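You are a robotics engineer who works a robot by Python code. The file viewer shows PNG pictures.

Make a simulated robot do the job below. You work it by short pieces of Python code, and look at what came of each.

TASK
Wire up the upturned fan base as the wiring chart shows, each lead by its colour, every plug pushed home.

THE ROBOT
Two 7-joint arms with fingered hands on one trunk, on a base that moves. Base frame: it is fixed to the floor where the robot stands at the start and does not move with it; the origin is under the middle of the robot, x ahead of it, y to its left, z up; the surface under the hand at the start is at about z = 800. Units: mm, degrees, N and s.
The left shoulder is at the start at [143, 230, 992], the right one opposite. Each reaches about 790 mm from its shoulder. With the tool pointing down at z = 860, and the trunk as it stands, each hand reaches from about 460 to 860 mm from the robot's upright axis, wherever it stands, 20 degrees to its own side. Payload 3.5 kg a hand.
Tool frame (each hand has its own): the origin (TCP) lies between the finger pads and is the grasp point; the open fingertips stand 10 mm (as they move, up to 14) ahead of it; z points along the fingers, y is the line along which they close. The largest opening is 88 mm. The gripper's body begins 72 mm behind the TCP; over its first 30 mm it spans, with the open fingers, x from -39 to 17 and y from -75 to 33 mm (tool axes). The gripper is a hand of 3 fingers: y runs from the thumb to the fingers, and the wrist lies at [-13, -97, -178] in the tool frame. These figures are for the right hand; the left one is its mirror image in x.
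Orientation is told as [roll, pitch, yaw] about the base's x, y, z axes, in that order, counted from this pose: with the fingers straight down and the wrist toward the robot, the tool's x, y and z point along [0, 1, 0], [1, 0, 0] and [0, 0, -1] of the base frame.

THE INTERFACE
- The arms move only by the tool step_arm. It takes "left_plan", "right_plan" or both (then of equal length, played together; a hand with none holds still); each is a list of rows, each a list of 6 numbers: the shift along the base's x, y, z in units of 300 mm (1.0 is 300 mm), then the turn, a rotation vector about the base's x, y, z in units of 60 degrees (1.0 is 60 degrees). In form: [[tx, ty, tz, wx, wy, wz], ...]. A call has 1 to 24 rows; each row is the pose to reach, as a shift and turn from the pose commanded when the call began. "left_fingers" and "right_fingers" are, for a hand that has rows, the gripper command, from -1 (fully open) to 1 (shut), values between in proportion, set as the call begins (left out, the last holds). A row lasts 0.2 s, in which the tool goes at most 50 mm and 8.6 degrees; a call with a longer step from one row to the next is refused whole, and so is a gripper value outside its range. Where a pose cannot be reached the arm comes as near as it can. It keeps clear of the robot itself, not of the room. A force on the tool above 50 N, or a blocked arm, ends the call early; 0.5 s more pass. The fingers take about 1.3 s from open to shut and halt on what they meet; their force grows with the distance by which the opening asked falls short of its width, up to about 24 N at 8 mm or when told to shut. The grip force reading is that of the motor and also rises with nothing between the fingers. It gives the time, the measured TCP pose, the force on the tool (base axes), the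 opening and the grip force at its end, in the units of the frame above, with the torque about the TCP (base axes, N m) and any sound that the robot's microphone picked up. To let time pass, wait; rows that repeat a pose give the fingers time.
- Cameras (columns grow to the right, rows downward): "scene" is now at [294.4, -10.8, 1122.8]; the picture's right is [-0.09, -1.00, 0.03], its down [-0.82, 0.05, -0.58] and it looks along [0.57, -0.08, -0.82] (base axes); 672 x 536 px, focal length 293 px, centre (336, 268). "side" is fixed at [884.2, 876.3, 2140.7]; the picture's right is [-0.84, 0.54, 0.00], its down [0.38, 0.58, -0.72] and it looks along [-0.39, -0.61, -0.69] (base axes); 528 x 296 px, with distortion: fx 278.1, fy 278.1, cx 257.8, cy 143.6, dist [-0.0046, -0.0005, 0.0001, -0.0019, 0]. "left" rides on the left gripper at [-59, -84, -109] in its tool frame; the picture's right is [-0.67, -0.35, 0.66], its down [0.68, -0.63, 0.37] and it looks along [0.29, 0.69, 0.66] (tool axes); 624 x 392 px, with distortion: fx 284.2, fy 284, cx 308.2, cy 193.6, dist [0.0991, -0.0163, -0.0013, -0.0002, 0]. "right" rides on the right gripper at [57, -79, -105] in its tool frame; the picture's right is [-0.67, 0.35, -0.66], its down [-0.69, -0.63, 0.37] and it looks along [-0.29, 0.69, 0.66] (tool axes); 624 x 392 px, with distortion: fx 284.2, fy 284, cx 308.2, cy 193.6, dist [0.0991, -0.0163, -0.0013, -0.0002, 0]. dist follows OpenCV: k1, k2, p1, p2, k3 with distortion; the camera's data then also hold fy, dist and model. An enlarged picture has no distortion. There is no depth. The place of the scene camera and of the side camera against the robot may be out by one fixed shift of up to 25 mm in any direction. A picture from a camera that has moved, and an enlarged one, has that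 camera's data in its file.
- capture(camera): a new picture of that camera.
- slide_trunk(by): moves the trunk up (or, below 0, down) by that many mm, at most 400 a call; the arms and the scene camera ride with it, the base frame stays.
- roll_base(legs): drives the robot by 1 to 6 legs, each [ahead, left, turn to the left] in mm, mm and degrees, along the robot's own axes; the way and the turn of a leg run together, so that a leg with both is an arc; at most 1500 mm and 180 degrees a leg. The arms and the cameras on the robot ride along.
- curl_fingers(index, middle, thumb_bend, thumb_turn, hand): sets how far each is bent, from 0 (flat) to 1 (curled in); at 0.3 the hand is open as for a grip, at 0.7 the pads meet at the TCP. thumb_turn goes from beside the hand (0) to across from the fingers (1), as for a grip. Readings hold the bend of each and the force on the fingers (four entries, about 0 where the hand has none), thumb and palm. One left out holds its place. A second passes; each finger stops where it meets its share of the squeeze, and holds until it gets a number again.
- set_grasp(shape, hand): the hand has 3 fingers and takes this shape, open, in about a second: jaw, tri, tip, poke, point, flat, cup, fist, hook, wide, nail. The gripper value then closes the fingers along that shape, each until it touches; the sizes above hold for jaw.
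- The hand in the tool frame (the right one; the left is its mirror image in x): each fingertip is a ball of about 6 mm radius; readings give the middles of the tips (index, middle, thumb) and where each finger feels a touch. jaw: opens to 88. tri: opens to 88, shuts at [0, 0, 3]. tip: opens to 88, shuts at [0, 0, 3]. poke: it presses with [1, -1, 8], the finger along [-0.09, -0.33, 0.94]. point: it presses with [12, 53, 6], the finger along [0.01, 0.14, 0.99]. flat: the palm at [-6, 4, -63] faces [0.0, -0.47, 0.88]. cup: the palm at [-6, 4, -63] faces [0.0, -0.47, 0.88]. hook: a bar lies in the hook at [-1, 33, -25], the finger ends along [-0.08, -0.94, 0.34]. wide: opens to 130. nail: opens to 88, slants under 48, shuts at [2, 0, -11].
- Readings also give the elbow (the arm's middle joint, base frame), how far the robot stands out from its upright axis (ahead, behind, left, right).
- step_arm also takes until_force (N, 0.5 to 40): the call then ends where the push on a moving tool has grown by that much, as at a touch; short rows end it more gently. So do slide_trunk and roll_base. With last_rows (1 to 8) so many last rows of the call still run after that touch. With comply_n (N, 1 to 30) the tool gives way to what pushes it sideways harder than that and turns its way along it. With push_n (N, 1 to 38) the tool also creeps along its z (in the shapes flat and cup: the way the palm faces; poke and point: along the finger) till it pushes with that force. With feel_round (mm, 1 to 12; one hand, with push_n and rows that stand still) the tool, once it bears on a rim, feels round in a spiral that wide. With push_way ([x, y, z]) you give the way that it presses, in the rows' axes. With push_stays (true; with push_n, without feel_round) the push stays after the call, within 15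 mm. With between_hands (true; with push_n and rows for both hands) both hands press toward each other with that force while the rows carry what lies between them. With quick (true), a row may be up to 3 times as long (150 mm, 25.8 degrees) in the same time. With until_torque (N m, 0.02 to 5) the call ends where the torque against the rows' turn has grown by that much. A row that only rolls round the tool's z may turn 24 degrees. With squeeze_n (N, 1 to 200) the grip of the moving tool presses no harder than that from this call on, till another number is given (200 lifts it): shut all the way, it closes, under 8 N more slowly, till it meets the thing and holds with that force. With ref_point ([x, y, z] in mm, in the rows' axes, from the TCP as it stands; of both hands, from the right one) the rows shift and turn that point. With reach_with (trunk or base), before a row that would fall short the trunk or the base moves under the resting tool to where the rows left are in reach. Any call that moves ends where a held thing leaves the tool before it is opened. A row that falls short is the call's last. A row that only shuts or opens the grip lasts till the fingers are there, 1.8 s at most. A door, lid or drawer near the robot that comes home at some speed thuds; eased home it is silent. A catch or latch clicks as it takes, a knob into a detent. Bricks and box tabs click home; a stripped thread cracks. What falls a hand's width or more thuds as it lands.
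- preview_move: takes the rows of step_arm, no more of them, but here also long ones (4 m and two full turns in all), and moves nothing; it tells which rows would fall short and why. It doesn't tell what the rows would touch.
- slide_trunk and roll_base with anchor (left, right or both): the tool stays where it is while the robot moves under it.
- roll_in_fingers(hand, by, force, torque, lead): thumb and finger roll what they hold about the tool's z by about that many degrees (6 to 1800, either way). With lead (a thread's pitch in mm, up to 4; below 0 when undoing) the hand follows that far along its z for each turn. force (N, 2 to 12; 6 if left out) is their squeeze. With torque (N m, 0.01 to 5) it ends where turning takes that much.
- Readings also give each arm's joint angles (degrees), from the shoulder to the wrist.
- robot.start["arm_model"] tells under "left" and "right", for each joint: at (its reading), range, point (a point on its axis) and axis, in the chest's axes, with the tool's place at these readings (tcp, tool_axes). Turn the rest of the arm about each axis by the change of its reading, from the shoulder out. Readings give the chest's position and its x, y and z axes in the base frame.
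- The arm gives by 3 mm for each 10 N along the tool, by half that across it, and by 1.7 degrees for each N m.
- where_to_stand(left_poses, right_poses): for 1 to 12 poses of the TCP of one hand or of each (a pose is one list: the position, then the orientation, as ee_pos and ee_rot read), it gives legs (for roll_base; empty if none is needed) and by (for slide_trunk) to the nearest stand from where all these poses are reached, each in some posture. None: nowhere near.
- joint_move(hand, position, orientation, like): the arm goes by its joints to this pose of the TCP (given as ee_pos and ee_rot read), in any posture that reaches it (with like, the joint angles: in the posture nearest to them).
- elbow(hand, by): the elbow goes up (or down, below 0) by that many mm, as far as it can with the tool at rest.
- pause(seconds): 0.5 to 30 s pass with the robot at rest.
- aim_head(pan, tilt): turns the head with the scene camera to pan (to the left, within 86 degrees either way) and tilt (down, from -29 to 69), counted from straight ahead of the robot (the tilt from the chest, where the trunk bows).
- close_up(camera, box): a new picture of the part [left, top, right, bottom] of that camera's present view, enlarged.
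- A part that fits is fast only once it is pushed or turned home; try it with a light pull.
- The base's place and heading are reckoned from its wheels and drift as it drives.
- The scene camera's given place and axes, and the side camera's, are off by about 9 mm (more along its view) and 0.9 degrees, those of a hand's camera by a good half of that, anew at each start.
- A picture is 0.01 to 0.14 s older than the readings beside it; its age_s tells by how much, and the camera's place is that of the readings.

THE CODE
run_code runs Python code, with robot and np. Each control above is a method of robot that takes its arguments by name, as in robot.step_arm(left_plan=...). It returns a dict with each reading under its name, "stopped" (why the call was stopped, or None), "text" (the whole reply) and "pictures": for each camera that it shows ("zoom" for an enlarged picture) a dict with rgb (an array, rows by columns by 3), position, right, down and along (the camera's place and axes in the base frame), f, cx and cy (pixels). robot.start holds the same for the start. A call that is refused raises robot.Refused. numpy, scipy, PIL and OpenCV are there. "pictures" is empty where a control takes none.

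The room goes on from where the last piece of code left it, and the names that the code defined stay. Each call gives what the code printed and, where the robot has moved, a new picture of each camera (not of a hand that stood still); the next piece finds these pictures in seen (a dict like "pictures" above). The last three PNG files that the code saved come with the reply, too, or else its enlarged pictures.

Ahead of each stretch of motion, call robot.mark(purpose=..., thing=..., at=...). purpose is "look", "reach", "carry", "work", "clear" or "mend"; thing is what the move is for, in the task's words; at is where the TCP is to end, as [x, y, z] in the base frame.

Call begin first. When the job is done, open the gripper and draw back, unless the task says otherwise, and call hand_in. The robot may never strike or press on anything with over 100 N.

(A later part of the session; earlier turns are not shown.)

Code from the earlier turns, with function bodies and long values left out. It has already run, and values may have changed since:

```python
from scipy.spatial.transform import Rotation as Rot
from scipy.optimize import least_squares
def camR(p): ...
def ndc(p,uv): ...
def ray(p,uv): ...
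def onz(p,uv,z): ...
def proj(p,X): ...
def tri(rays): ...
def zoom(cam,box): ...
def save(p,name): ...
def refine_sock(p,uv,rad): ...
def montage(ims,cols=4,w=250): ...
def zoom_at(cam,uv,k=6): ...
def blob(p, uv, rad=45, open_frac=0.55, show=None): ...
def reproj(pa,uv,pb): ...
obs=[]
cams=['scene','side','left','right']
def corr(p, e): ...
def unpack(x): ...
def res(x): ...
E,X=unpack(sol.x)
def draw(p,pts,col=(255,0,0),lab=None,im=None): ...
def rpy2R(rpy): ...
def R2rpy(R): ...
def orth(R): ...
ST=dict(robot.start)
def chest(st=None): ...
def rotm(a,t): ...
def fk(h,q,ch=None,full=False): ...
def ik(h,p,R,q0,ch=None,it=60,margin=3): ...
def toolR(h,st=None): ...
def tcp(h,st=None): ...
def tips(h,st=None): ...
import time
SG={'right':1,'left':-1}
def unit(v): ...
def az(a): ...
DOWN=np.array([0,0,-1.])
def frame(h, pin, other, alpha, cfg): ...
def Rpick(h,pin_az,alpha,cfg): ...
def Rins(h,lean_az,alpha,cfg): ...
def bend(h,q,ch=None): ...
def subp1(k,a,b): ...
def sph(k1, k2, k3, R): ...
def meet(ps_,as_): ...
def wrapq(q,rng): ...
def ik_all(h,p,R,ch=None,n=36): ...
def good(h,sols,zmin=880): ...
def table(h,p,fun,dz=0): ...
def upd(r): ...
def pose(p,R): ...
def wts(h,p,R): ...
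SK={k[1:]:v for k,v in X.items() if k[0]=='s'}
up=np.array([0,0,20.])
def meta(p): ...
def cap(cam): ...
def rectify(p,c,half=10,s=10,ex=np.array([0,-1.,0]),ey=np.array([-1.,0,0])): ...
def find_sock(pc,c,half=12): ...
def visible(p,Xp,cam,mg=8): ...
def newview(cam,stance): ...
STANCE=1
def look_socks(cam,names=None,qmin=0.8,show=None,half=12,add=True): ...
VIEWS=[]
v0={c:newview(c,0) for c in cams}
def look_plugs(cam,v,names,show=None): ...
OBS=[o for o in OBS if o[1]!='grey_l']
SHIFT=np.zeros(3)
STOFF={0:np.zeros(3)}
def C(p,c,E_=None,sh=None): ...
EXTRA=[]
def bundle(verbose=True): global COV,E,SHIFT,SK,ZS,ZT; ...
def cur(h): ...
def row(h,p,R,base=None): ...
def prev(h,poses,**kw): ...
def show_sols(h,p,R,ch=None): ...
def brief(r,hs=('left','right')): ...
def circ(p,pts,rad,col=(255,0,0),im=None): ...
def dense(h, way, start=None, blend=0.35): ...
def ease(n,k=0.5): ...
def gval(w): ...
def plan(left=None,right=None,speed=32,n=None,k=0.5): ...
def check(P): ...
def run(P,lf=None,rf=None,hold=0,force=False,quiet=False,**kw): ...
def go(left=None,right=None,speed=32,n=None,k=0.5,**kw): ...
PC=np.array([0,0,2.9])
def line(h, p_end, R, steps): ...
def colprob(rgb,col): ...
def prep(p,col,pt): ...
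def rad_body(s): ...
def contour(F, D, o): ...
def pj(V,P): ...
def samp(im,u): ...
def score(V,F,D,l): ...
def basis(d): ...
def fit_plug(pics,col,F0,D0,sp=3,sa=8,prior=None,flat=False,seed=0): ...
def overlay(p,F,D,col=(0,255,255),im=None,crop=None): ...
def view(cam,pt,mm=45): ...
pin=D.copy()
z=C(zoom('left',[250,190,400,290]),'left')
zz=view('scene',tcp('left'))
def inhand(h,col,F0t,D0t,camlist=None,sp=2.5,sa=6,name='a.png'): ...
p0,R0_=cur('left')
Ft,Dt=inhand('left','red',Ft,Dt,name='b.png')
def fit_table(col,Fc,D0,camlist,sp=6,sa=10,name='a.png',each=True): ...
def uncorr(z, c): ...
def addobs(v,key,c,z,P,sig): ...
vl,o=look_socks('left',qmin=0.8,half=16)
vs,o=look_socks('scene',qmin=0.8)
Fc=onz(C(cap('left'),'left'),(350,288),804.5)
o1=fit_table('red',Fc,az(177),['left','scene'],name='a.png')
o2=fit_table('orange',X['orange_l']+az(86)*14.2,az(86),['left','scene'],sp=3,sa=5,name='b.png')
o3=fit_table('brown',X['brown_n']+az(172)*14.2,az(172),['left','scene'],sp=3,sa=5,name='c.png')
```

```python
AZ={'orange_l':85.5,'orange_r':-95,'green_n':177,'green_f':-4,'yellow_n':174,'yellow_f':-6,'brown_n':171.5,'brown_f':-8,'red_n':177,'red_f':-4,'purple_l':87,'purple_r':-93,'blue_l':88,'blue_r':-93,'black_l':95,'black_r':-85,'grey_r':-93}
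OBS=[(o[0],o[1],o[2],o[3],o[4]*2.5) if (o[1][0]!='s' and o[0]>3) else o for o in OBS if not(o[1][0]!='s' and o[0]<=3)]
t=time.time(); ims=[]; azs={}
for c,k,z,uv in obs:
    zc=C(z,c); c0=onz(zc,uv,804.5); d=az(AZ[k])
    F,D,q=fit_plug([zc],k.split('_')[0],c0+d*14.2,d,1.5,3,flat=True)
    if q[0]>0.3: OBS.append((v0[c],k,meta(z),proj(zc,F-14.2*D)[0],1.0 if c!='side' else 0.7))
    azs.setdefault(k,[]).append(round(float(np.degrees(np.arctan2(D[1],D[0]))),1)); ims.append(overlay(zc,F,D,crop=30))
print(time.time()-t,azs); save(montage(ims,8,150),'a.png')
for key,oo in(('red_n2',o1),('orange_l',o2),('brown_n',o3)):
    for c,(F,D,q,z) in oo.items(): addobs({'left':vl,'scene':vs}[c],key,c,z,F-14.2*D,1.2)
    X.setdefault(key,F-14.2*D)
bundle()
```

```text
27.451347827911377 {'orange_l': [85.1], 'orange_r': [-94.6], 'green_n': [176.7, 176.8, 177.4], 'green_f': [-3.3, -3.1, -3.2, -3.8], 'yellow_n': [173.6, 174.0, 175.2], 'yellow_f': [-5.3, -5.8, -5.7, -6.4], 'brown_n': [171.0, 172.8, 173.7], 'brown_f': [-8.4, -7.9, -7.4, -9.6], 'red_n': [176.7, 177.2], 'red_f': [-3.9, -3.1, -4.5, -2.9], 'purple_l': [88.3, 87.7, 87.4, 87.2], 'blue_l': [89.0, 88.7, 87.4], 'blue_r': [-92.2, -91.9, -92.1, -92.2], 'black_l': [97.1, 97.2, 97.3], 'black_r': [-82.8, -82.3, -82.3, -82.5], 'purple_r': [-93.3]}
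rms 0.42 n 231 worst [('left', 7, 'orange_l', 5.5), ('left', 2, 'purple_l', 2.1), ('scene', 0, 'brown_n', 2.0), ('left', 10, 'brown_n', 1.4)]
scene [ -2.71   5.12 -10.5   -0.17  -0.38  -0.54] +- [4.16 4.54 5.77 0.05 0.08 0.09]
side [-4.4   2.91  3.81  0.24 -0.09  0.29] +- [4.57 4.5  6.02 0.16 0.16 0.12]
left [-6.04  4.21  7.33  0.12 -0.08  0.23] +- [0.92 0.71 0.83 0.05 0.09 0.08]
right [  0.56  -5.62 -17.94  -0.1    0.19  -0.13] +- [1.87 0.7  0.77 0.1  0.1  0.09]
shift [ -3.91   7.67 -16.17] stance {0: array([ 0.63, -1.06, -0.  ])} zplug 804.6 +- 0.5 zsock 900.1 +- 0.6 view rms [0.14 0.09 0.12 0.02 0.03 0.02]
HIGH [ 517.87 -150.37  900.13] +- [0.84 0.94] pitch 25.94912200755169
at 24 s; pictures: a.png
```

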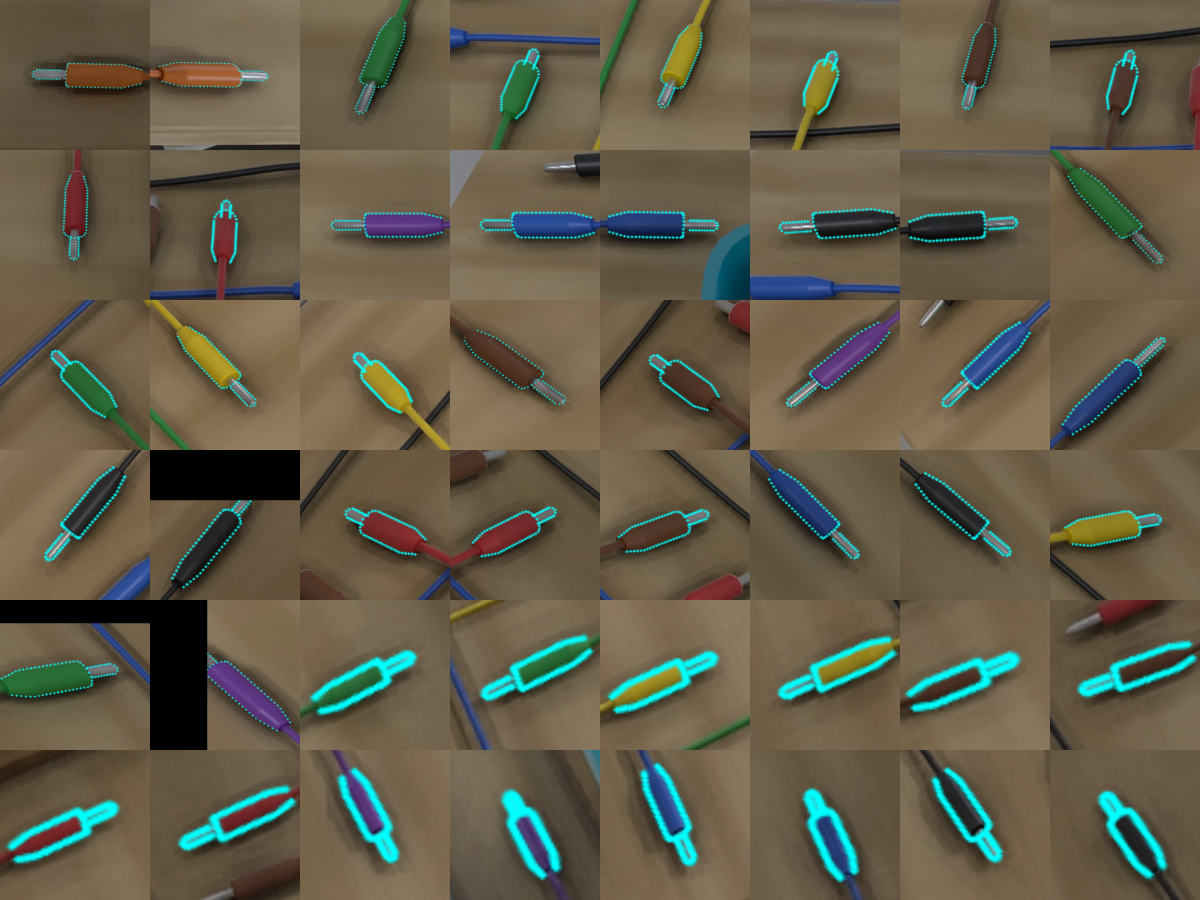

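```python
OBS=[o for o in OBS if not(o[0]==7 and o[1]=='orange_l')]; bundle(False)
o1=fit_table('red',o1['left'][0],o1['left'][1],['left','scene'],sp=2,sa=3,name=None)
F,D=o1['left'][:2]; G=F-D*15.5; pin=D
robot.mark(purpose='mend',thing='red lead',at=[float(v) for v in G])
def Rtilt(h,D,alpha=42,cfg='B',roll=2.5):
    R=frame(h,D,DOWN,alpha,cfg); ax=unit(np.cross(R[:,1],DOWN)); return Rot.from_rotvec(ax*np.radians(roll)).as_matrix()@R
Rp=Rtilt('left',D); print((Rp@[0,10,0]))
Pt=G+[0,0,2.8]-Rp@PC
P=plan(left=[(Pt+[0,0,18],Rp),(Pt,Rp)],speed=8,k=0.9)
r=run(P,lf=gval(15),hold=1)
print(tips('left'),G)
r=run({'left':[cur('left')]*4},lf=1,squeeze_n=7,push_n=5,push_way=[0,0,-1])
robot.mark(purpose='carry',thing='red lead',at=[530,10,1170])
p0,R0_=cur('left')
r=run({'left':[(p0+[0,y,s],R0_) for s,y in[(3,0),(8,0),(16,1),(28,2),(42,4),(55,6),(62,7)]]})
Dt=toolR('left').T@pin; Ft=np.array([0.9,1.1,4.2])+Dt*15
Ft,Dt=inhand('left','red',Ft,Dt,name='a.png'); print('axis passes',Ft-Dt*15.5)
```

```text
red left [519.16  10.97 804.5 ] az 174.6 [0.67]
red scene [519.14  10.62 804.5 ] az 174.1 [0.72]
[-0.95 -9.95 -0.44]
t=25.7 stopped=None
left: pos [535.1, 9.9, 808.7] rot [-47.7, 2.6, -95.2] F [-1.0, -0.4, 2.9] T [-0.07, -0.02, 0.01] w 15.9 gf 0.0 tips [[-0.3, 13.2, 3.0], [6.7, -3.5, -39.1], [-0.2, -13.5, 2.3]] ff [1.8, 0.0, 0.0, 0.0, 0.0, 0.0]
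   q [105.6, 48.2, -87.2, 60.6, -68.6, 119.2, 94.0] elbow [432.8, 219.4, 980.9]
  >> left_touch: [[3.6, 14.0, 8.9], -, -] | left joints allow a turn about the tool's z of: [20.0, -60.0]
[[531.5   -2.93 806.31]
 [568.62   9.39 830.2 ]
 [534.5   23.56 807.91]] [534.59   9.5  804.5 ]
t=27.8 stopped=None
left: pos [534.8, 8.2, 809.7] rot [-47.8, 2.7, -95.2] F [-0.2, 0.5, 5.2] T [-0.01, 0.01, -0.04] w 6.0 gf 7.2 tips [[-0.5, 6.8, 3.6], [7.0, -1.9, -48.1], [-1.3, -8.2, 2.5]] ff [7.6, 0.0, 0.0, 0.0, 7.0, 0.1]
   q [105.5, 48.0, -87.2, 60.5, -68.6, 119.2, 94.0] elbow [430.4, 221.2, 980.3]
  >> left_mean force: [-0.03, 0.37, 5.35] | left_touch: [[1.1, 4.5, 6.3], -, [0.8, -4.3, 3.5]] | right_mean force: [0.0, 0.19, -0.06] | left joints allow a turn about the tool's z of: [20.0, -60.0]
t=29.5 stopped=None
left: pos [535.5, 17.0, 871.2] rot [-47.8, 2.7, -95.2] F [0.0, 0.0, -0.3] T [-0.02, -0.02, 0.02] w 6.4 gf 3.6 tips [[-1.4, 8.2, 2.7], [6.7, -3.1, -45.7], [0.3, -8.5, 2.5]] ff [2.2, 0.0, 0.1, 0.0, 2.1, 0.0]
   q [111.1, 51.3, -86.5, 62.1, -69.0, 125.1, 94.9] elbow [424.9, 230.8, 1014.0]
  >> left_touch: [[0.9, 3.6, 3.6], -, [1.0, -4.4, 4.6]] | left joints allow a turn about the tool's z of: [20.0, -70.0]
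in hand: front [-6.13 -0.8  15.95] dir [-0.7  -0.03  0.71] alpha -44.4 q [0.55, 0.63] | world tip [505.84  21.21 865.62] dir [-0.99  0.12  0.04]
axis passes [ 4.7  -0.32  4.87]
at 30 s; pictures: scene, left, side, a.png
```

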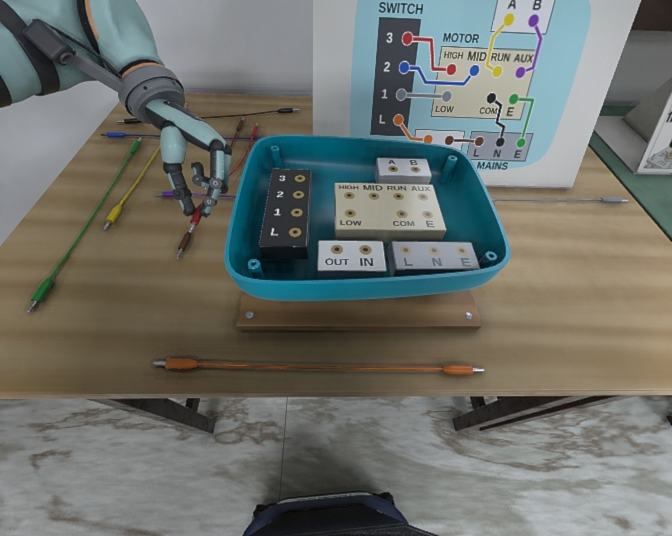

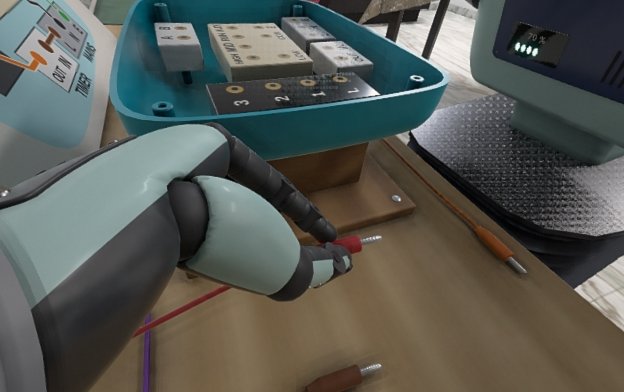

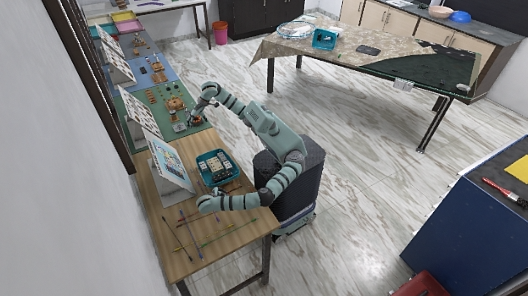

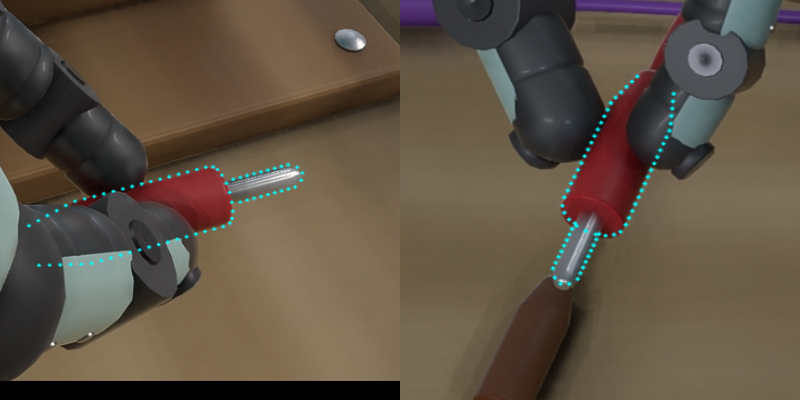

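```python
HELD={'left':(Ft,Dt)}
def align(R,Dt,target=DOWN):
    d=R@Dt; ax=np.cross(d,target); return Rot.from_rotvec(unit(ax)*np.arctan2(np.linalg.norm(ax),d@target)).as_matrix()@R if np.linalg.norm(ax)>1e-9 else R
Ri=align(Rins('left',150,44,'B'),Dt)
Rr=Rins('right',-120,26,'B')
p0,R0_=cur('left')
Rm=Rot.from_rotvec(Rot.from_matrix(Ri@R0_.T).as_rotvec()*0.3).as_matrix()@R0_
P=plan(left=[([530,25,1010],Rm),([510,32,1175],Ri)],right=[([520,-230,1090],Rins('right',-180,15,'B')),([502,-62,1000],Rr)],n=24)
print(check(P)); 
print(prev('right',[([520,-230,1090],Rins('right',-180,15,'B')),([502,-62,1000],Rr),([540,13,975],Rr),(SK['HIGH']+[0,0,60],Rr),(SK['HIGH']+up,Rr)]))
print(prev('left',[([530,25,1010],Rm),([510,32,1175],Ri),([520,-20,1050],Ri),(SK['3']+up,Ri)]))
show_sols('right',[540,13,975],Rr); print(); show_sols('right',SK['HIGH']+up,Rr)
```

```text
right hand would fall short: row 5, 6, 7, 8, 9, 10, 11, 12, 13, 14, 15, 16, 17, 18, 19, 20, 21, 22, 23, 24 (row 5: joint 1, 7 at its end (1 is at the shoulder); short by 5.0 mm and 5.0 degrees; another posture of the arm reaches the last pose; with reach_with the robot looks for a place from which the rows are in reach)
right hand would fall short: row 1, 2, 3, 4, 5 (row 1: joint 1, 7 at its end (1 is at the shoulder); short by 70.0 mm and 72.0 degrees; another posture of the arm reaches the last pose; with reach_with the robot looks for a place from which the rows are in reach)
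every row is in reach
[ 104.    3.   -6.   62.  138. -151.  -24.] 13 [ 424. -232.  953.]
[ 107.   13.  -23.   62.  140. -130.  -39.] 24 [ 436. -269.  973.]
[ 112.   21.  -40.   62.  147. -114.  -50.] 17 [ 442. -298. 1005.]
[ 120.   28.  -58.   62.  158. -101.  -61.] 6 [ 439. -317. 1044.]
[ 150.   29. -117.   62. -150.  -84.  -96.] 14 [ 388. -296. 1158.]
[ 158.   23. -136.   62. -128.  -88. -106.] 11 [ 365. -266. 1179.]
[ 107.   13.  -23.   62. -134.  130.   48.] 30 [ 436. -269.  973.]
[ 112.   21.  -40.   62. -108.  114.   55.] 44 [ 442. -298. 1005.]
[120.  28. -58.  62. -84. 101.  56.] 50 [ 439. -317. 1044.]
[130.  31. -78.  62. -62.  91.  53.] 40 [ 428. -323. 1086.]
[140.  32. -98.  62. -40.  86.  45.] 30 [ 410. -316. 1125.]
[ 150.   29. -117.   62.  -19.   84.   35.] 20 [ 388. -296. 1158.]
[ 158.   23. -136.   62.    0.   88.   23.] 11 [ 365. -266. 1179.]

[  83.   29.  -13.   94.  160. -148.  -21.] 4 [ 422. -394.  880.]
[  88.   42.  -29.   94.  155. -122.  -43.] 9 [ 422. -444.  926.]
[  98.   53.  -48.   94.  158. -103.  -60.] 6 [ 414. -477.  984.]
[ 151.   56. -126.   94. -160.  -75. -111.] 4 [ 364. -440. 1169.]
[ 163.   45. -146.   94. -138.  -78. -126.] 1 [ 345. -389. 1208.]
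[  83.   29.  -13.   94. -139.  148.   39.] 16 [ 422. -394.  880.]
[  88.   42.  -29.   94. -109.  122.   53.] 42 [ 422. -444.  926.]
[ 98.  53. -48.  94. -86. 103.  56.] 50 [ 414. -477.  984.]
[114.  60. -72.  94. -65.  88.  51.] 50 [ 401. -487. 1050.]
[ 134.   61. -100.   94.  -43.   79.   41.] 36 [ 383. -474. 1114.]
[ 151.   56. -126.   94.  -22.   75.   26.] 19 [ 364. -440. 1169.]
[ 163.   45. -146.   94.   -3.   78.    9.] 1 [ 345. -389. 1208.]
at 30 s; pictures: scene, side
```

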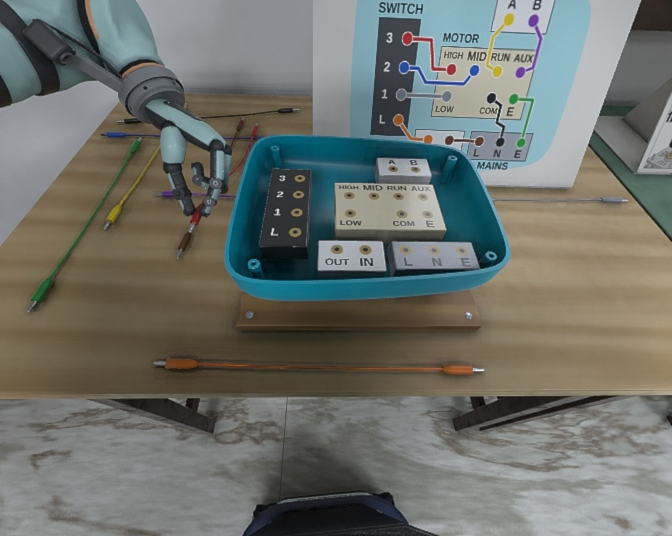

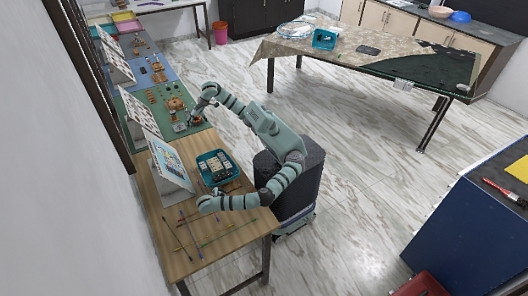

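```python
robot.mark(purpose='reach',thing='red lead',at=[540,13,975])
r=upd(robot.joint_move(hand='right',position=[505,-135,1030],orientation=[float(v) for v in R2rpy(Rr)],like=[125,48,-65,85,-75,100,52])); brief(r)
v,o=look_socks('right',qmin=0.8,half=16); print(o)
v,o=look_socks('scene',qmin=0.85); v,o=look_socks('left',qmin=0.85); print(o)
bundle()
Ft,Dt=inhand('left','red',Ft,Dt,name='a.png'); print('axis passes',Ft-Dt*15.5)
```

```text
t=33.1 stopped=None
left: pos [536.3, 16.2, 869.6] rot [-47.8, 2.7, -95.2] F [-0.2, 0.1, 0.2] T [-0.03, 0.03, -0.01] w 6.4 gf 3.1 tips [[-1.4, 8.2, 2.7], [6.7, -3.1, -45.7], [0.3, -8.5, 2.5]] ff [2.2, 0.0, 0.0, 0.0, 2.2, 0.0]
   q [111.2, 51.5, -86.5, 62.2, -69.0, 125.1, 94.9] elbow [425.9, 229.9, 1011.2]
right: pos [505.9, -135.2, 1028.5] rot [-26.2, -0.1, 149.9] F [1.0, -1.4, 0.1] T [0.0, 0.04, 0.02] w 87.3 gf 0.0 tips [[5.4, 48.9, 2.8], [-9.3, 50.4, 3.2], [0.4, -49.8, 1.0]] ff [0.1, 0.0, 0.1, 0.0, 0.1, 0.0]
   q [121.7, 55.6, -60.0, 85.8, -70.5, 103.5, 57.8] elbow [407.9, -460.9, 1080.9]
  >> left_touch: [[1.1, 3.6, 3.9], -, [1.5, -4.1, 3.4]]
{'3': (array([-4.57, -4.22]), 0.98), '2': (array([-4.31, -4.25]), 0.97), '1': (array([-4.04, -4.28]), 0.97), 'SL': (array([-3.8, -4.3]), 0.97), 'HIGH': (array([-4.23, -3.77]), 0.96), 'MID': (array([-4.21, -3.51]), 0.97), 'RUN': (array([-4.17, -3.28]), 0.97), 'LOW': (array([-3.98, -3.76]), 0.96), 'COM': (array([-3.95, -3.31]), 0.96), 'OUT': (array([-3.54, -3.97]), 0.97), 'IN': (array([-3.48, -3.73]), 0.98), 'L': (array([-3.47, -3.38]), 0.98), 'N': (array([-3.4 , -3.11]), 0.98)}
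{'3': (array([0.78, 3.33]), 0.92), '2': (array([1.37, 3.32]), 0.91), '1': (array([1.79, 3.22]), 0.91), 'SL': (array([2.39, 3.23]), 0.89), 'A': (array([0.57, 5.  ]), 0.88), 'OUT': (array([2.75, 3.92]), 0.85), 'L': (array([2.77, 4.98]), 0.87)}
rms 0.32 n 268 worst [('left', 2, 'purple_l', 2.4), ('scene', 0, 'brown_n', 1.9), ('side', 1, 'purple_l', 1.6), ('left', 10, 'brown_n', 1.5)]
scene [ -2.02   6.78 -12.79  -0.21  -0.21  -0.32] +- [4.03 4.79 5.86 0.04 0.07 0.07]
side [-5.54  3.83  0.85  0.31  0.03  0.51] +- [4.8  4.64 5.24 0.15 0.15 0.11]
left [-6.72  3.17  7.36  0.17  0.11  0.42] +- [0.49 0.61 0.55 0.04 0.07 0.06]
right [  2.37  -3.69 -19.45  -0.33   0.22   0.02] +- [0.62 0.44 0.6  0.08 0.08 0.07]
shift [ -3.12   7.64 -16.44] stance {0: array([ 0.15, -1.78, -0.  ])} zplug 803.9 +- 0.6 zsock 899.8 +- 0.6 view rms [0.13 0.19 0.33 0.03 0.02 0.02]
HIGH [ 516.57 -152.15  899.84] +- [0.27 0.32] pitch 26.057595490600168
in hand: front [-7.62 -1.38 16.28] dir [-0.69 -0.03  0.72] alpha -44.0 q [0.57, 0.61] | world tip [505.45  21.09 864.84] dir [-0.99  0.12  0.03]
axis passes [ 3.13 -0.86  5.13]
at 33 s; pictures: scene, right, side, a.png
```

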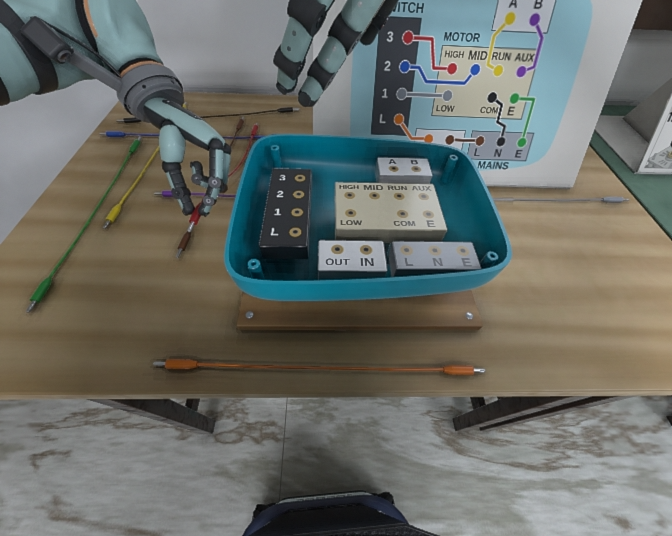

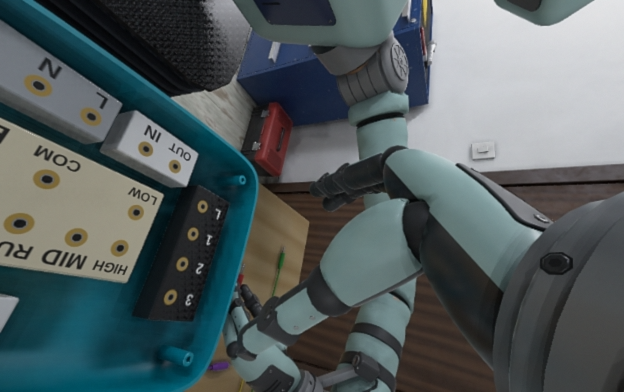

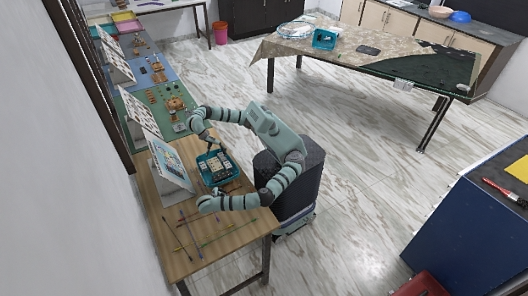

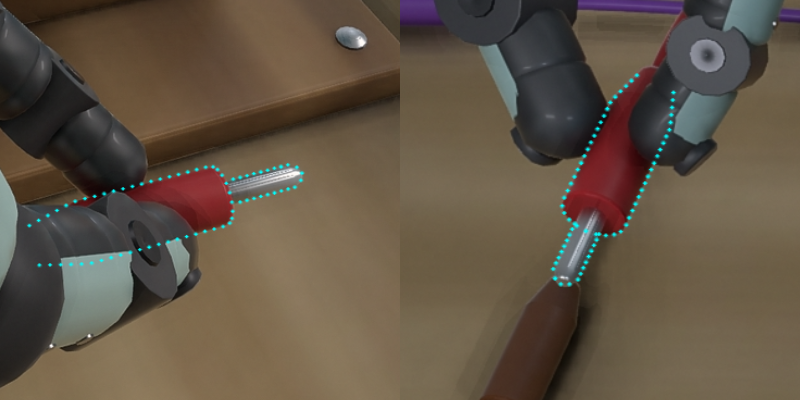

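```python
import inspect
_src=open('/dev/null').read() if False else None
VSIG={'scene':0.35,'side':0.1,'left':0.7,'right':0.7}
def bundle(verbose=True):
    global E,SHIFT,SK,ZT,ZS,COV,VOFF
    keys=sorted({o[1] for o in OBS}); nv=len(VIEWS); sts=sorted({s for c,s in VIEWS if s!=STANCE})
    ki={k:i for i,k in enumerate(keys)}
    vi=np.array([o[0] for o in OBS]); ci=np.array([cams.index(VIEWS[o[0]][0]) for o in OBS]); st=np.array([VIEWS[o[0]][1] for o in OBS])
    Rs=np.array([camR(o[2]) for o in OBS]); Ps=np.array([o[2]['position'] for o in OBS],float)
    nd=np.array([ndc(o[2],o[3])[0] for o in OBS]); w=np.array([o[2]['f']/o[4] for o in OBS])
    fi=np.array([ki[o[1]] for o in OBS]); iss=np.array([k[0]=='s' for k in keys])
    n0=29; n1=n0+3*len(sts); n2=n1+2*len(keys); vs_=np.array([[VSIG[c]]*3+[0.06]*3 for c,s in VIEWS])
    def un(x):
        Ea=x[:24].reshape(4,6); sh=x[24:27]; XY=x[n1:n2].reshape(-1,2); Xa=np.c_[XY,np.where(iss,x[28],x[27])]
        return Ea,sh,x[n0:n1].reshape(-1,3),Xa,x[n2:].reshape(-1,6)
    def f(x):
        Ea,sh,So,Xa,V=un(x); Xo=Xa[fi].copy()
        for j,s in enumerate(sts):
            m=(st==s)&(ci!=1); a=np.radians(So[j,2]); d=Xo[m,:2]
            Xo[m,:2]=d@np.array([[np.cos(a),np.sin(a)],[-np.sin(a),np.cos(a)]])+So[j,:2]
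        e=Ea[ci]+V[vi]; pos=Ps+np.einsum('nij,nj->ni',Rs,e[:,:3])+sh*(ci<2)[:,None]
        R=Rs@Rot.from_rotvec(np.radians(e[:,3:])).as_matrix(); c=np.einsum('nji,nj->ni',R,Xo-pos)
        r=(c[:,:2]/c[:,2:]-nd)*w[:,None]
        pri=np.r_[(Ea[:2]/[5,5,9,.6,.6,.6]).ravel(),(Ea[2:]/[4,4,10,.35,.35,.35]).ravel(),sh/10,(So/[3,3,0.3]).ravel(),(V/vs_).ravel()]
        Xd={k:Xa[i] for k,i in ki.items()}
        return np.r_[r.ravel(),pri,[v for g in EXTRA for v in g(x[27],x[28],Xd)]]
    x0=np.r_[np.concatenate([E[c] for c in cams]),SHIFT,ZT,ZS,np.concatenate([STOFF.get(s,np.zeros(3)) for s in sts]+[np.zeros(0)]),np.concatenate([X[k][:2] for k in keys]),np.zeros(6*nv)]
    s=least_squares(f,x0,loss='soft_l1',f_scale=2,x_scale='jac',max_nfev=25)
    Ea,sh,So,Xa,V=un(s.x); E={c:Ea[i].copy() for i,c in enumerate(cams)}; SHIFT=sh.copy(); ZT,ZS=s.x[27:29]; VOFF=V
    for j,t in enumerate(sts): STOFF[t]=So[j].copy()
    for k,i in ki.items(): X[k]=Xa[i].copy()
    SK={k[1:]:v for k,v in X.items() if k[0]=='s'}
    COV=np.linalg.inv(s.jac.T@s.jac); sd_=np.sqrt(np.diag(COV)); r=s.fun[:2*len(OBS)].reshape(-1,2)
    if verbose:
        print('rms',r.std().round(2),'n',len(OBS),'worst',[(VIEWS[OBS[i][0]][0],OBS[i][0],OBS[i][1],round(float(np.hypot(*r[i])),1)) for i in np.argsort(-np.hypot(*r.T))[:3]])
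        for i,c in enumerate(cams): print(c,E[c],'+-',sd_[6*i:6*i+3])
        print('shift',SHIFT,'zplug %.1f zsock %.1f +- %.1f'%(ZT,ZS,sd_[28]),'HIGH',SK['HIGH'],'pitch %.2f'%(np.linalg.norm(SK['HIGH']-SK['AUX'])/3))
EXTRA[:]=[lambda zt,zs,Xd:[(zt-804.5)/0.5,(np.linalg.norm(Xd['sHIGH']-Xd['sAUX'])-78)/0.1]]
bundle()
robot.mark(purpose='carry',thing='red lead',at=[510,32,1175])
Ri=align(Rins('left',150,44,'B'),Dt)
r=go(left=[([530,25,1010],Rm),([510,32,1175],Ri)],right=[([500,-85,1010],Rr)],n=20,k=0.9,rf=gval(44))
```

```text
rms 0.3 n 268 worst [('left', 2, 'purple_l', 2.4), ('scene', 0, 'brown_n', 1.8), ('side', 1, 'purple_l', 1.5)]
scene [ -2.21   6.18 -11.89  -0.2   -0.29  -0.41] +- [4.03 4.7  5.81]
side [-5.12  3.37  1.87  0.28 -0.02  0.41] +- [4.72 4.56 5.23]
left [-6.32  3.03  7.34  0.14  0.04  0.34] +- [0.71 0.69 0.68]
right [  2.22  -3.54 -19.1   -0.23   0.2   -0.03] +- [0.79 0.61 0.71]
shift [ -3.78   7.13 -16.16] zplug 804.3 zsock 900.1 +- 0.5 HIGH [ 516.72 -151.99  900.07] pitch 26.01
t=36.0 stopped=stopped in row 13 (left hand): the held thing left the tool; the commanded pose is now the measured one
left: pos [522.7, 27.4, 1075.1] rot [4.6, -4.9, -109.0] F [-0.4, -0.4, -0.2] T [0.01, 0.0, 0.02] w 0.0 gf 4.1 tips [[-0.5, 4.6, 4.1], [6.8, -3.3, -39.4], [0.7, -5.7, 1.4]] ff [0.0, 0.0, 0.0, 0.0, 0.1, 0.0]
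   q [129.1, 70.8, -67.6, 81.4, -70.9, 110.3, 88.5] elbow [358.6, 294.7, 1110.5]
right: pos [505.3, -105.3, 1016.7] rot [-26.0, -0.1, 150.0] F [0.8, 0.9, 0.3] T [-0.03, 0.01, -0.01] w 43.5 gf 0.0 tips [[4.6, 27.9, 3.1], [-8.5, 28.2, 3.5], [0.5, -29.6, 2.3]] ff [0.0, 0.0, 0.0, 0.0, 0.0, 0.0]
   q [121.7, 51.5, -60.3, 85.6, -70.9, 99.6, 61.4] elbow [417.9, -440.0, 1074.5]
  >> left joints allow a turn about the tool's z of: [40.0, -60.0] | right joints allow a turn about the tool's z of: [70.0, -270.0] | stopped in row 13 (left hand): the held thing left the tool; the commanded pose is now the measured one
at 36 s; pictures: scene, right, left, side
```

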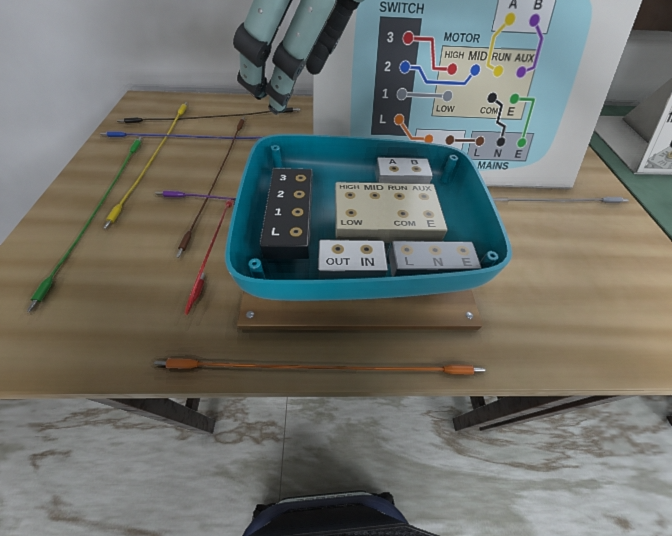

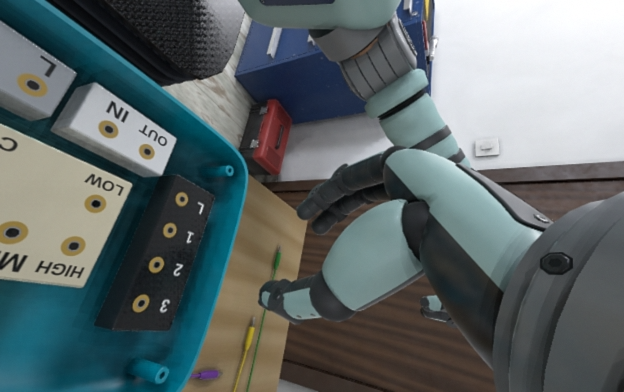

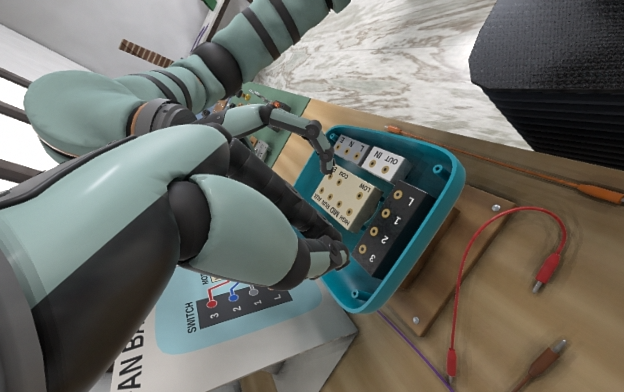

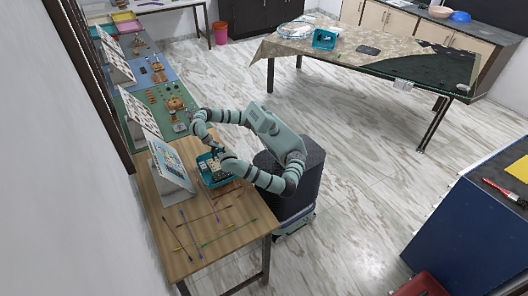

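```python
z=zoom('scene',[140,170,300,330]); save(z,'a.png')
z=zoom('left',[380,170,624,392]); save(z,'b.png')
z=zoom('side',[190,170,260,230]); save(z,'c.png')
```

```text
at 41 s; pictures: a.png, b.png, c.png
```

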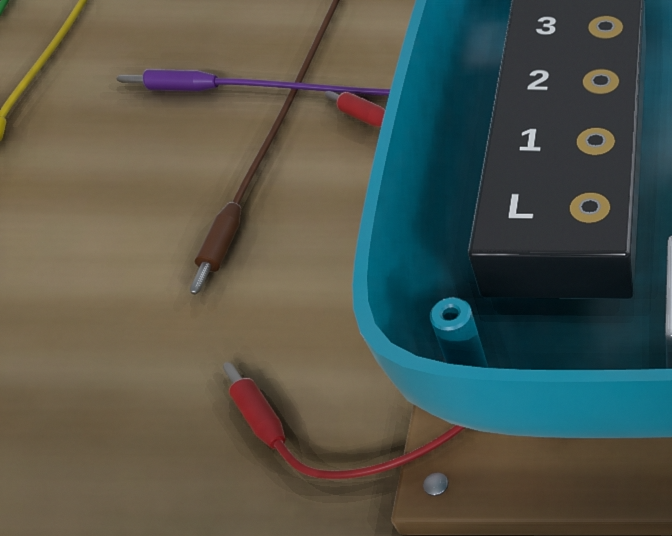

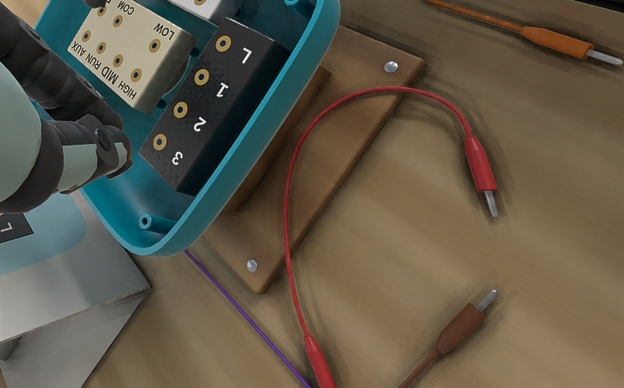

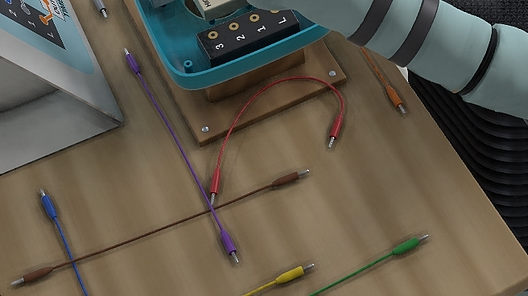

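```python
r=upd(robot.preview_move(left_plan=[[0]*6])) if False else None
z=C(zoom('scene',[140,170,300,330]),'scene'); Fc=onz(z,(243,388),804.5); D0=unit(onz(z,(232,368),804.5)-onz(z,(275,440),804.5))
o1=fit_table('red',Fc,D0,['left','scene'],sp=3,sa=8)
F,D=o1['scene'][:2]
def Rdown(h,D,side):
    # side +1: pin toward the middle finger's side (away from the camera); -1: toward the camera
    x=unit([D[0],D[1],0])*side*-SG[h]; return np.stack([x,np.cross(DOWN,x),DOWN],1)
for side in(1,-1):
    print('side',side); show_sols('left',F-D*6,Rdown('left',D,side))
def Rpres(h,lean,side): return Rins(h,lean,90,'A' if side>0 else 'B')
for side in(1,-1):
    print(side,table('left',[520,-60,1010],lambda a:Rpres('left',a,side)))
print(ST['left_joint angles'])
```

```text
red left [470.51  36.23 804.5 ] az 46.5 [0.76]
red scene [470.71  37.73 804.5 ] az 46.2 [0.65]
side 1
[ 53.  66. -21. 139.  94. -94.  56.] 5 [301. 358. 883.]
[ 72.  81. -45. 139.  89. -71.  56.] 5 [302. 378. 973.]
[-62. 127.  84. 139.  82. -50.  58.] 4 [ 302.  365. 1064.]
[118.  88. -96. 139.  82. -50.  58.] 5 [ 302.  365. 1064.]
[-23. 136.  39. 139.  71. -29.  67.] 5 [ 302.  322. 1145.]
[ 157.   78. -141.  139.   71.  -29.   67.] 5 [ 302.  322. 1145.]
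[  72.   81.  -45.  139. -131.   71. -164.] 5 [302. 378. 973.]
[ -62.  127.   84.  139. -124.   50. -148.] 4 [ 302.  365. 1064.]
[ 118.   88.  -96.  139. -124.   50. -148.] 5 [ 302.  365. 1064.]
[ -23.  136.   39.  139. -124.   29. -128.] 5 [ 302.  322. 1145.]
[ 157.   78. -141.  139. -124.   29. -128.] 5 [ 302.  322. 1145.]
side -1
[ 121.   51.  -94.  102. -110.  136.  -21.] 28 [ 422.  215. 1054.]
[ 138.   47. -116.  102.  -87.  115.  -17.] 31 [ 409.  181. 1117.]
[ 152.   38. -135.  102.  -67.   99.  -22.] 12 [ 388.  130. 1165.]
1  -180: 0/ 0 -150: 0/ 0 -120: 0/ 0  -90: 0/ 0  -60: 0/ 0  -30: 0/ 0    0:22/22   30:38/36   60:28/28   90: 9/ 9  120: 0/ 0  150: 1/ 1
-1  -180: 0/ 0 -150: 3/ 3 -120: 0/ 0  -90: 0/ 0  -60: 0/ 0  -30: 0/ 0    0: 0/ 0   30: 0/ 0   60: 0/ 0   90:18/59  120: 6/31  150: 7/ 7
[129.1, 70.8, -67.6, 81.4, -70.9, 110.3, 88.5]
at 43 s; pictures: a.png
```

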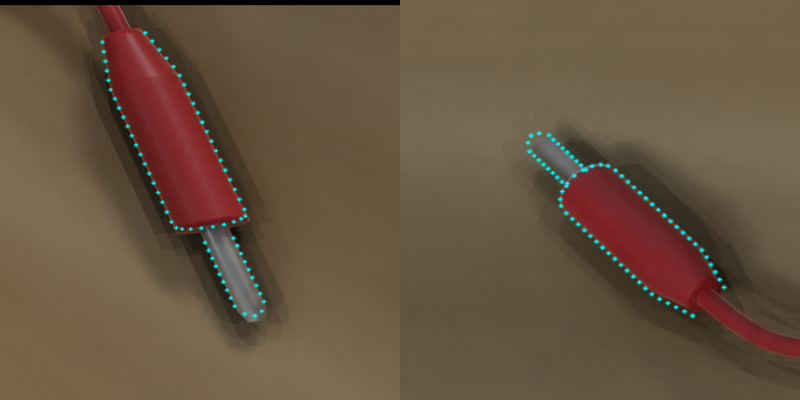

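```python
robot.mark(purpose='mend',thing='red lead',at=[467,34,800])
r=upd(robot.set_grasp(shape='nail',hand='left')); brief(r,['left'])
F=(o1['left'][0]+o1['scene'][0])/2; G=F-D*5; Rd=Rdown('left',D,-1)
r=go(left=[([480,45,930],Rd),([G[0],G[1],835],Rd)],right=[([490,-215,1030],Rr)],lf=gval(19),speed=30)
z=view('scene',G+[0,0,15]); save(circ(z,tips('left'),6),'a.png')
```

```text
t=43.5 stopped=None
left: pos [520.7, 27.8, 1075.4] rot [4.7, -4.9, -109.0] F [-0.9, 0.8, 0.0] T [-0.02, -0.01, -0.03] w 79.0 gf 0.1 tips [[0.7, 47.1, 2.7], [6.9, -3.6, -41.1], [0.3, -46.2, 1.6]] ff [0.1, 0.0, 0.0, 0.0, 0.0, 0.0]
   q [129.0, 71.0, -67.5, 81.7, -70.8, 110.1, 88.7] elbow [354.7, 295.7, 1109.3]
t=49.6 stopped=None
left: pos [467.3, 32.9, 834.8] rot [0.2, -0.4, 136.1] F [-0.4, 0.1, 0.3] T [0.01, 0.0, -0.02] w 19.1 gf 0.0 tips [[-2.0, 16.0, -10.3], [7.4, -3.0, -39.9], [-1.7, -15.5, -10.8]] ff [0.0, 0.0, 0.0, 0.0, 0.0, 0.1]
   q [130.5, 51.6, -101.0, 102.5, -101.0, 132.3, -21.5] elbow [412.3, 210.3, 1097.2]
right: pos [488.4, -215.7, 1031.2] rot [-26.1, -0.1, 150.0] F [0.0, -0.2, 0.1] T [0.01, -0.01, 0.03] w 43.5 gf 0.2 tips [[4.6, 27.9, 3.1], [-8.5, 28.2, 3.5], [0.5, -29.6, 2.3]] ff [0.0, 0.1, 0.0, 0.1, 0.0, 0.0]
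   q [118.0, 69.0, -57.3, 93.2, -68.7, 109.7, 51.7] elbow [375.1, -522.4, 1073.5]
  >> left joints allow a turn about the tool's z of: [190.0, -160.0] | right joints allow a turn about the tool's z of: [90.0, -260.0]
at 50 s; pictures: scene, right, left, side, a.png
```

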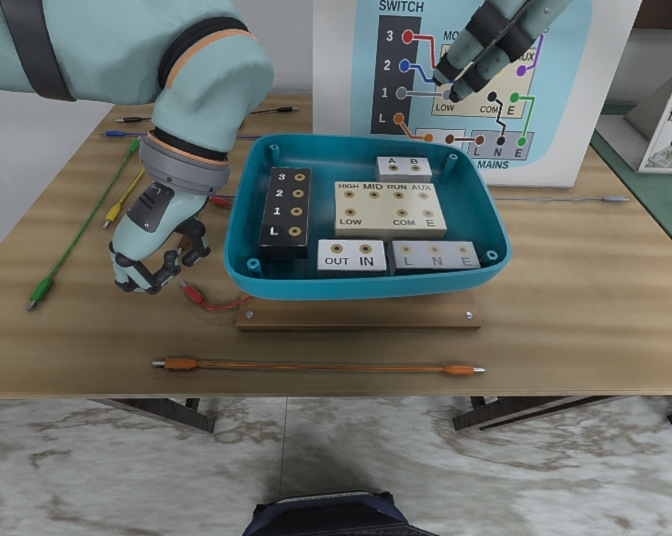

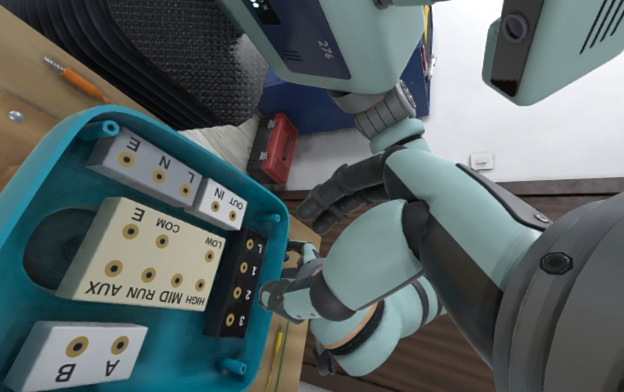

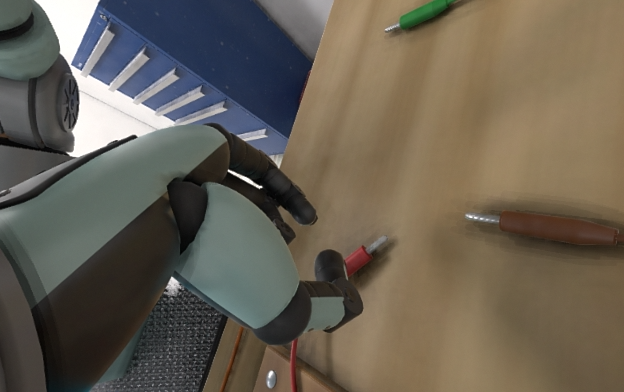

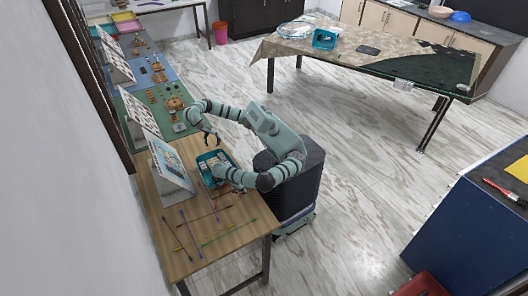

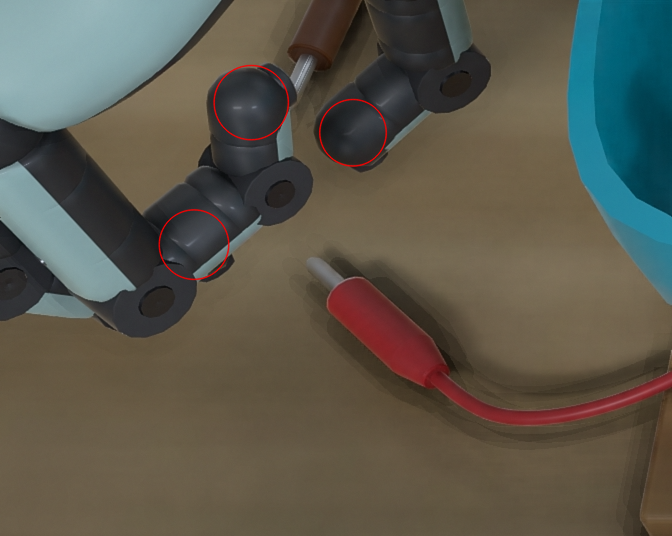

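```python
o1=fit_table('red',F,D,['left','scene'],sp=2,sa=4,name=None)
F=o1['left'][0]; D=o1['scene'][1]; G=F-D*5.5; Rd=Rdown('left',D,-1)
NC=np.array([-1.9,0.2,-10.5]); Pt=G-Rd@NC; Pt[2]=800.5
r=go(left=[(Pt,Rd)],n=4,k=1)
r=run({'left':[cur('left')]*3},push_n=3)
r=run({'left':[cur('left')]*4},lf=1,squeeze_n=5,push_n=3)
z=view('scene',G); save(circ(z,tips('left'),6),'a.png'); z=view('left',G,30); save(circ(z,tips('left'),6),'b.png')
```

```text
red left [469.9   37.19 804.5 ] az 42.9 [0.48]
red scene [470.72  37.62 804.5 ] az 46.2 [0.64]
t=50.8 stopped=None
left: pos [464.5, 32.2, 801.9] rot [0.5, 0.6, 136.1] F [-0.5, 2.3, 3.9] T [-0.54, -0.09, 0.09] w 19.1 gf 0.2 tips [[-2.0, 16.0, -10.3], [7.4, -3.0, -39.9], [-1.7, -15.5, -10.8]] ff [0.1, 0.1, 0.0, 0.0, 0.1, 0.0]
   q [125.5, 51.1, -99.7, 104.0, -101.8, 127.3, -16.5] elbow [418.7, 212.3, 1075.7]
  >> left joints allow a turn about the tool's z of: [180.0, -160.0]
t=51.5 stopped=None
left: pos [464.5, 32.1, 801.8] rot [0.5, 0.6, 136.1] F [0.9, 3.3, 4.1] T [-0.49, -0.06, 0.08] w 19.1 gf 0.0 tips [[-2.0, 16.0, -10.3], [7.4, -3.0, -39.9], [-1.7, -15.5, -10.8]] ff [0.1, 0.0, 0.1, 0.0, 0.0, 0.0]
   q [125.5, 51.2, -99.7, 104.0, -101.8, 127.3, -16.5] elbow [418.7, 212.3, 1075.7]
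  >> left_mean force: [0.03, 2.59, 2.87] | right_mean force: [0.15, 0.27, 0.59] | left joints allow a turn about the tool's z of: [180.0, -160.0]
t=53.5 stopped=None
left: pos [464.5, 32.2, 801.8] rot [0.5, 0.6, 136.1] F [-0.7, 2.8, 2.3] T [-0.48, -0.05, 0.1] w 1.5 gf 4.7 tips [[-2.9, 6.1, -9.9], [7.3, -3.4, -46.0], [-2.2, -11.1, -11.2]] ff [5.7, 0.0, 0.0, 0.0, 5.8, 0.1]
   q [125.5, 51.2, -99.7, 104.0, -101.8, 127.3, -16.5] elbow [418.7, 212.3, 1075.7]
  >> left_mean force: [0.17, 2.34, 2.84] | left_touch: [[0.8, 1.2, -4.8], -, [1.3, -6.7, -4.6]] | right_mean force: [0.03, 0.04, -0.29] | left joints allow a turn about the tool's z of: [180.0, -160.0]
at 54 s; pictures: scene, left, side, a.png, b.png
```

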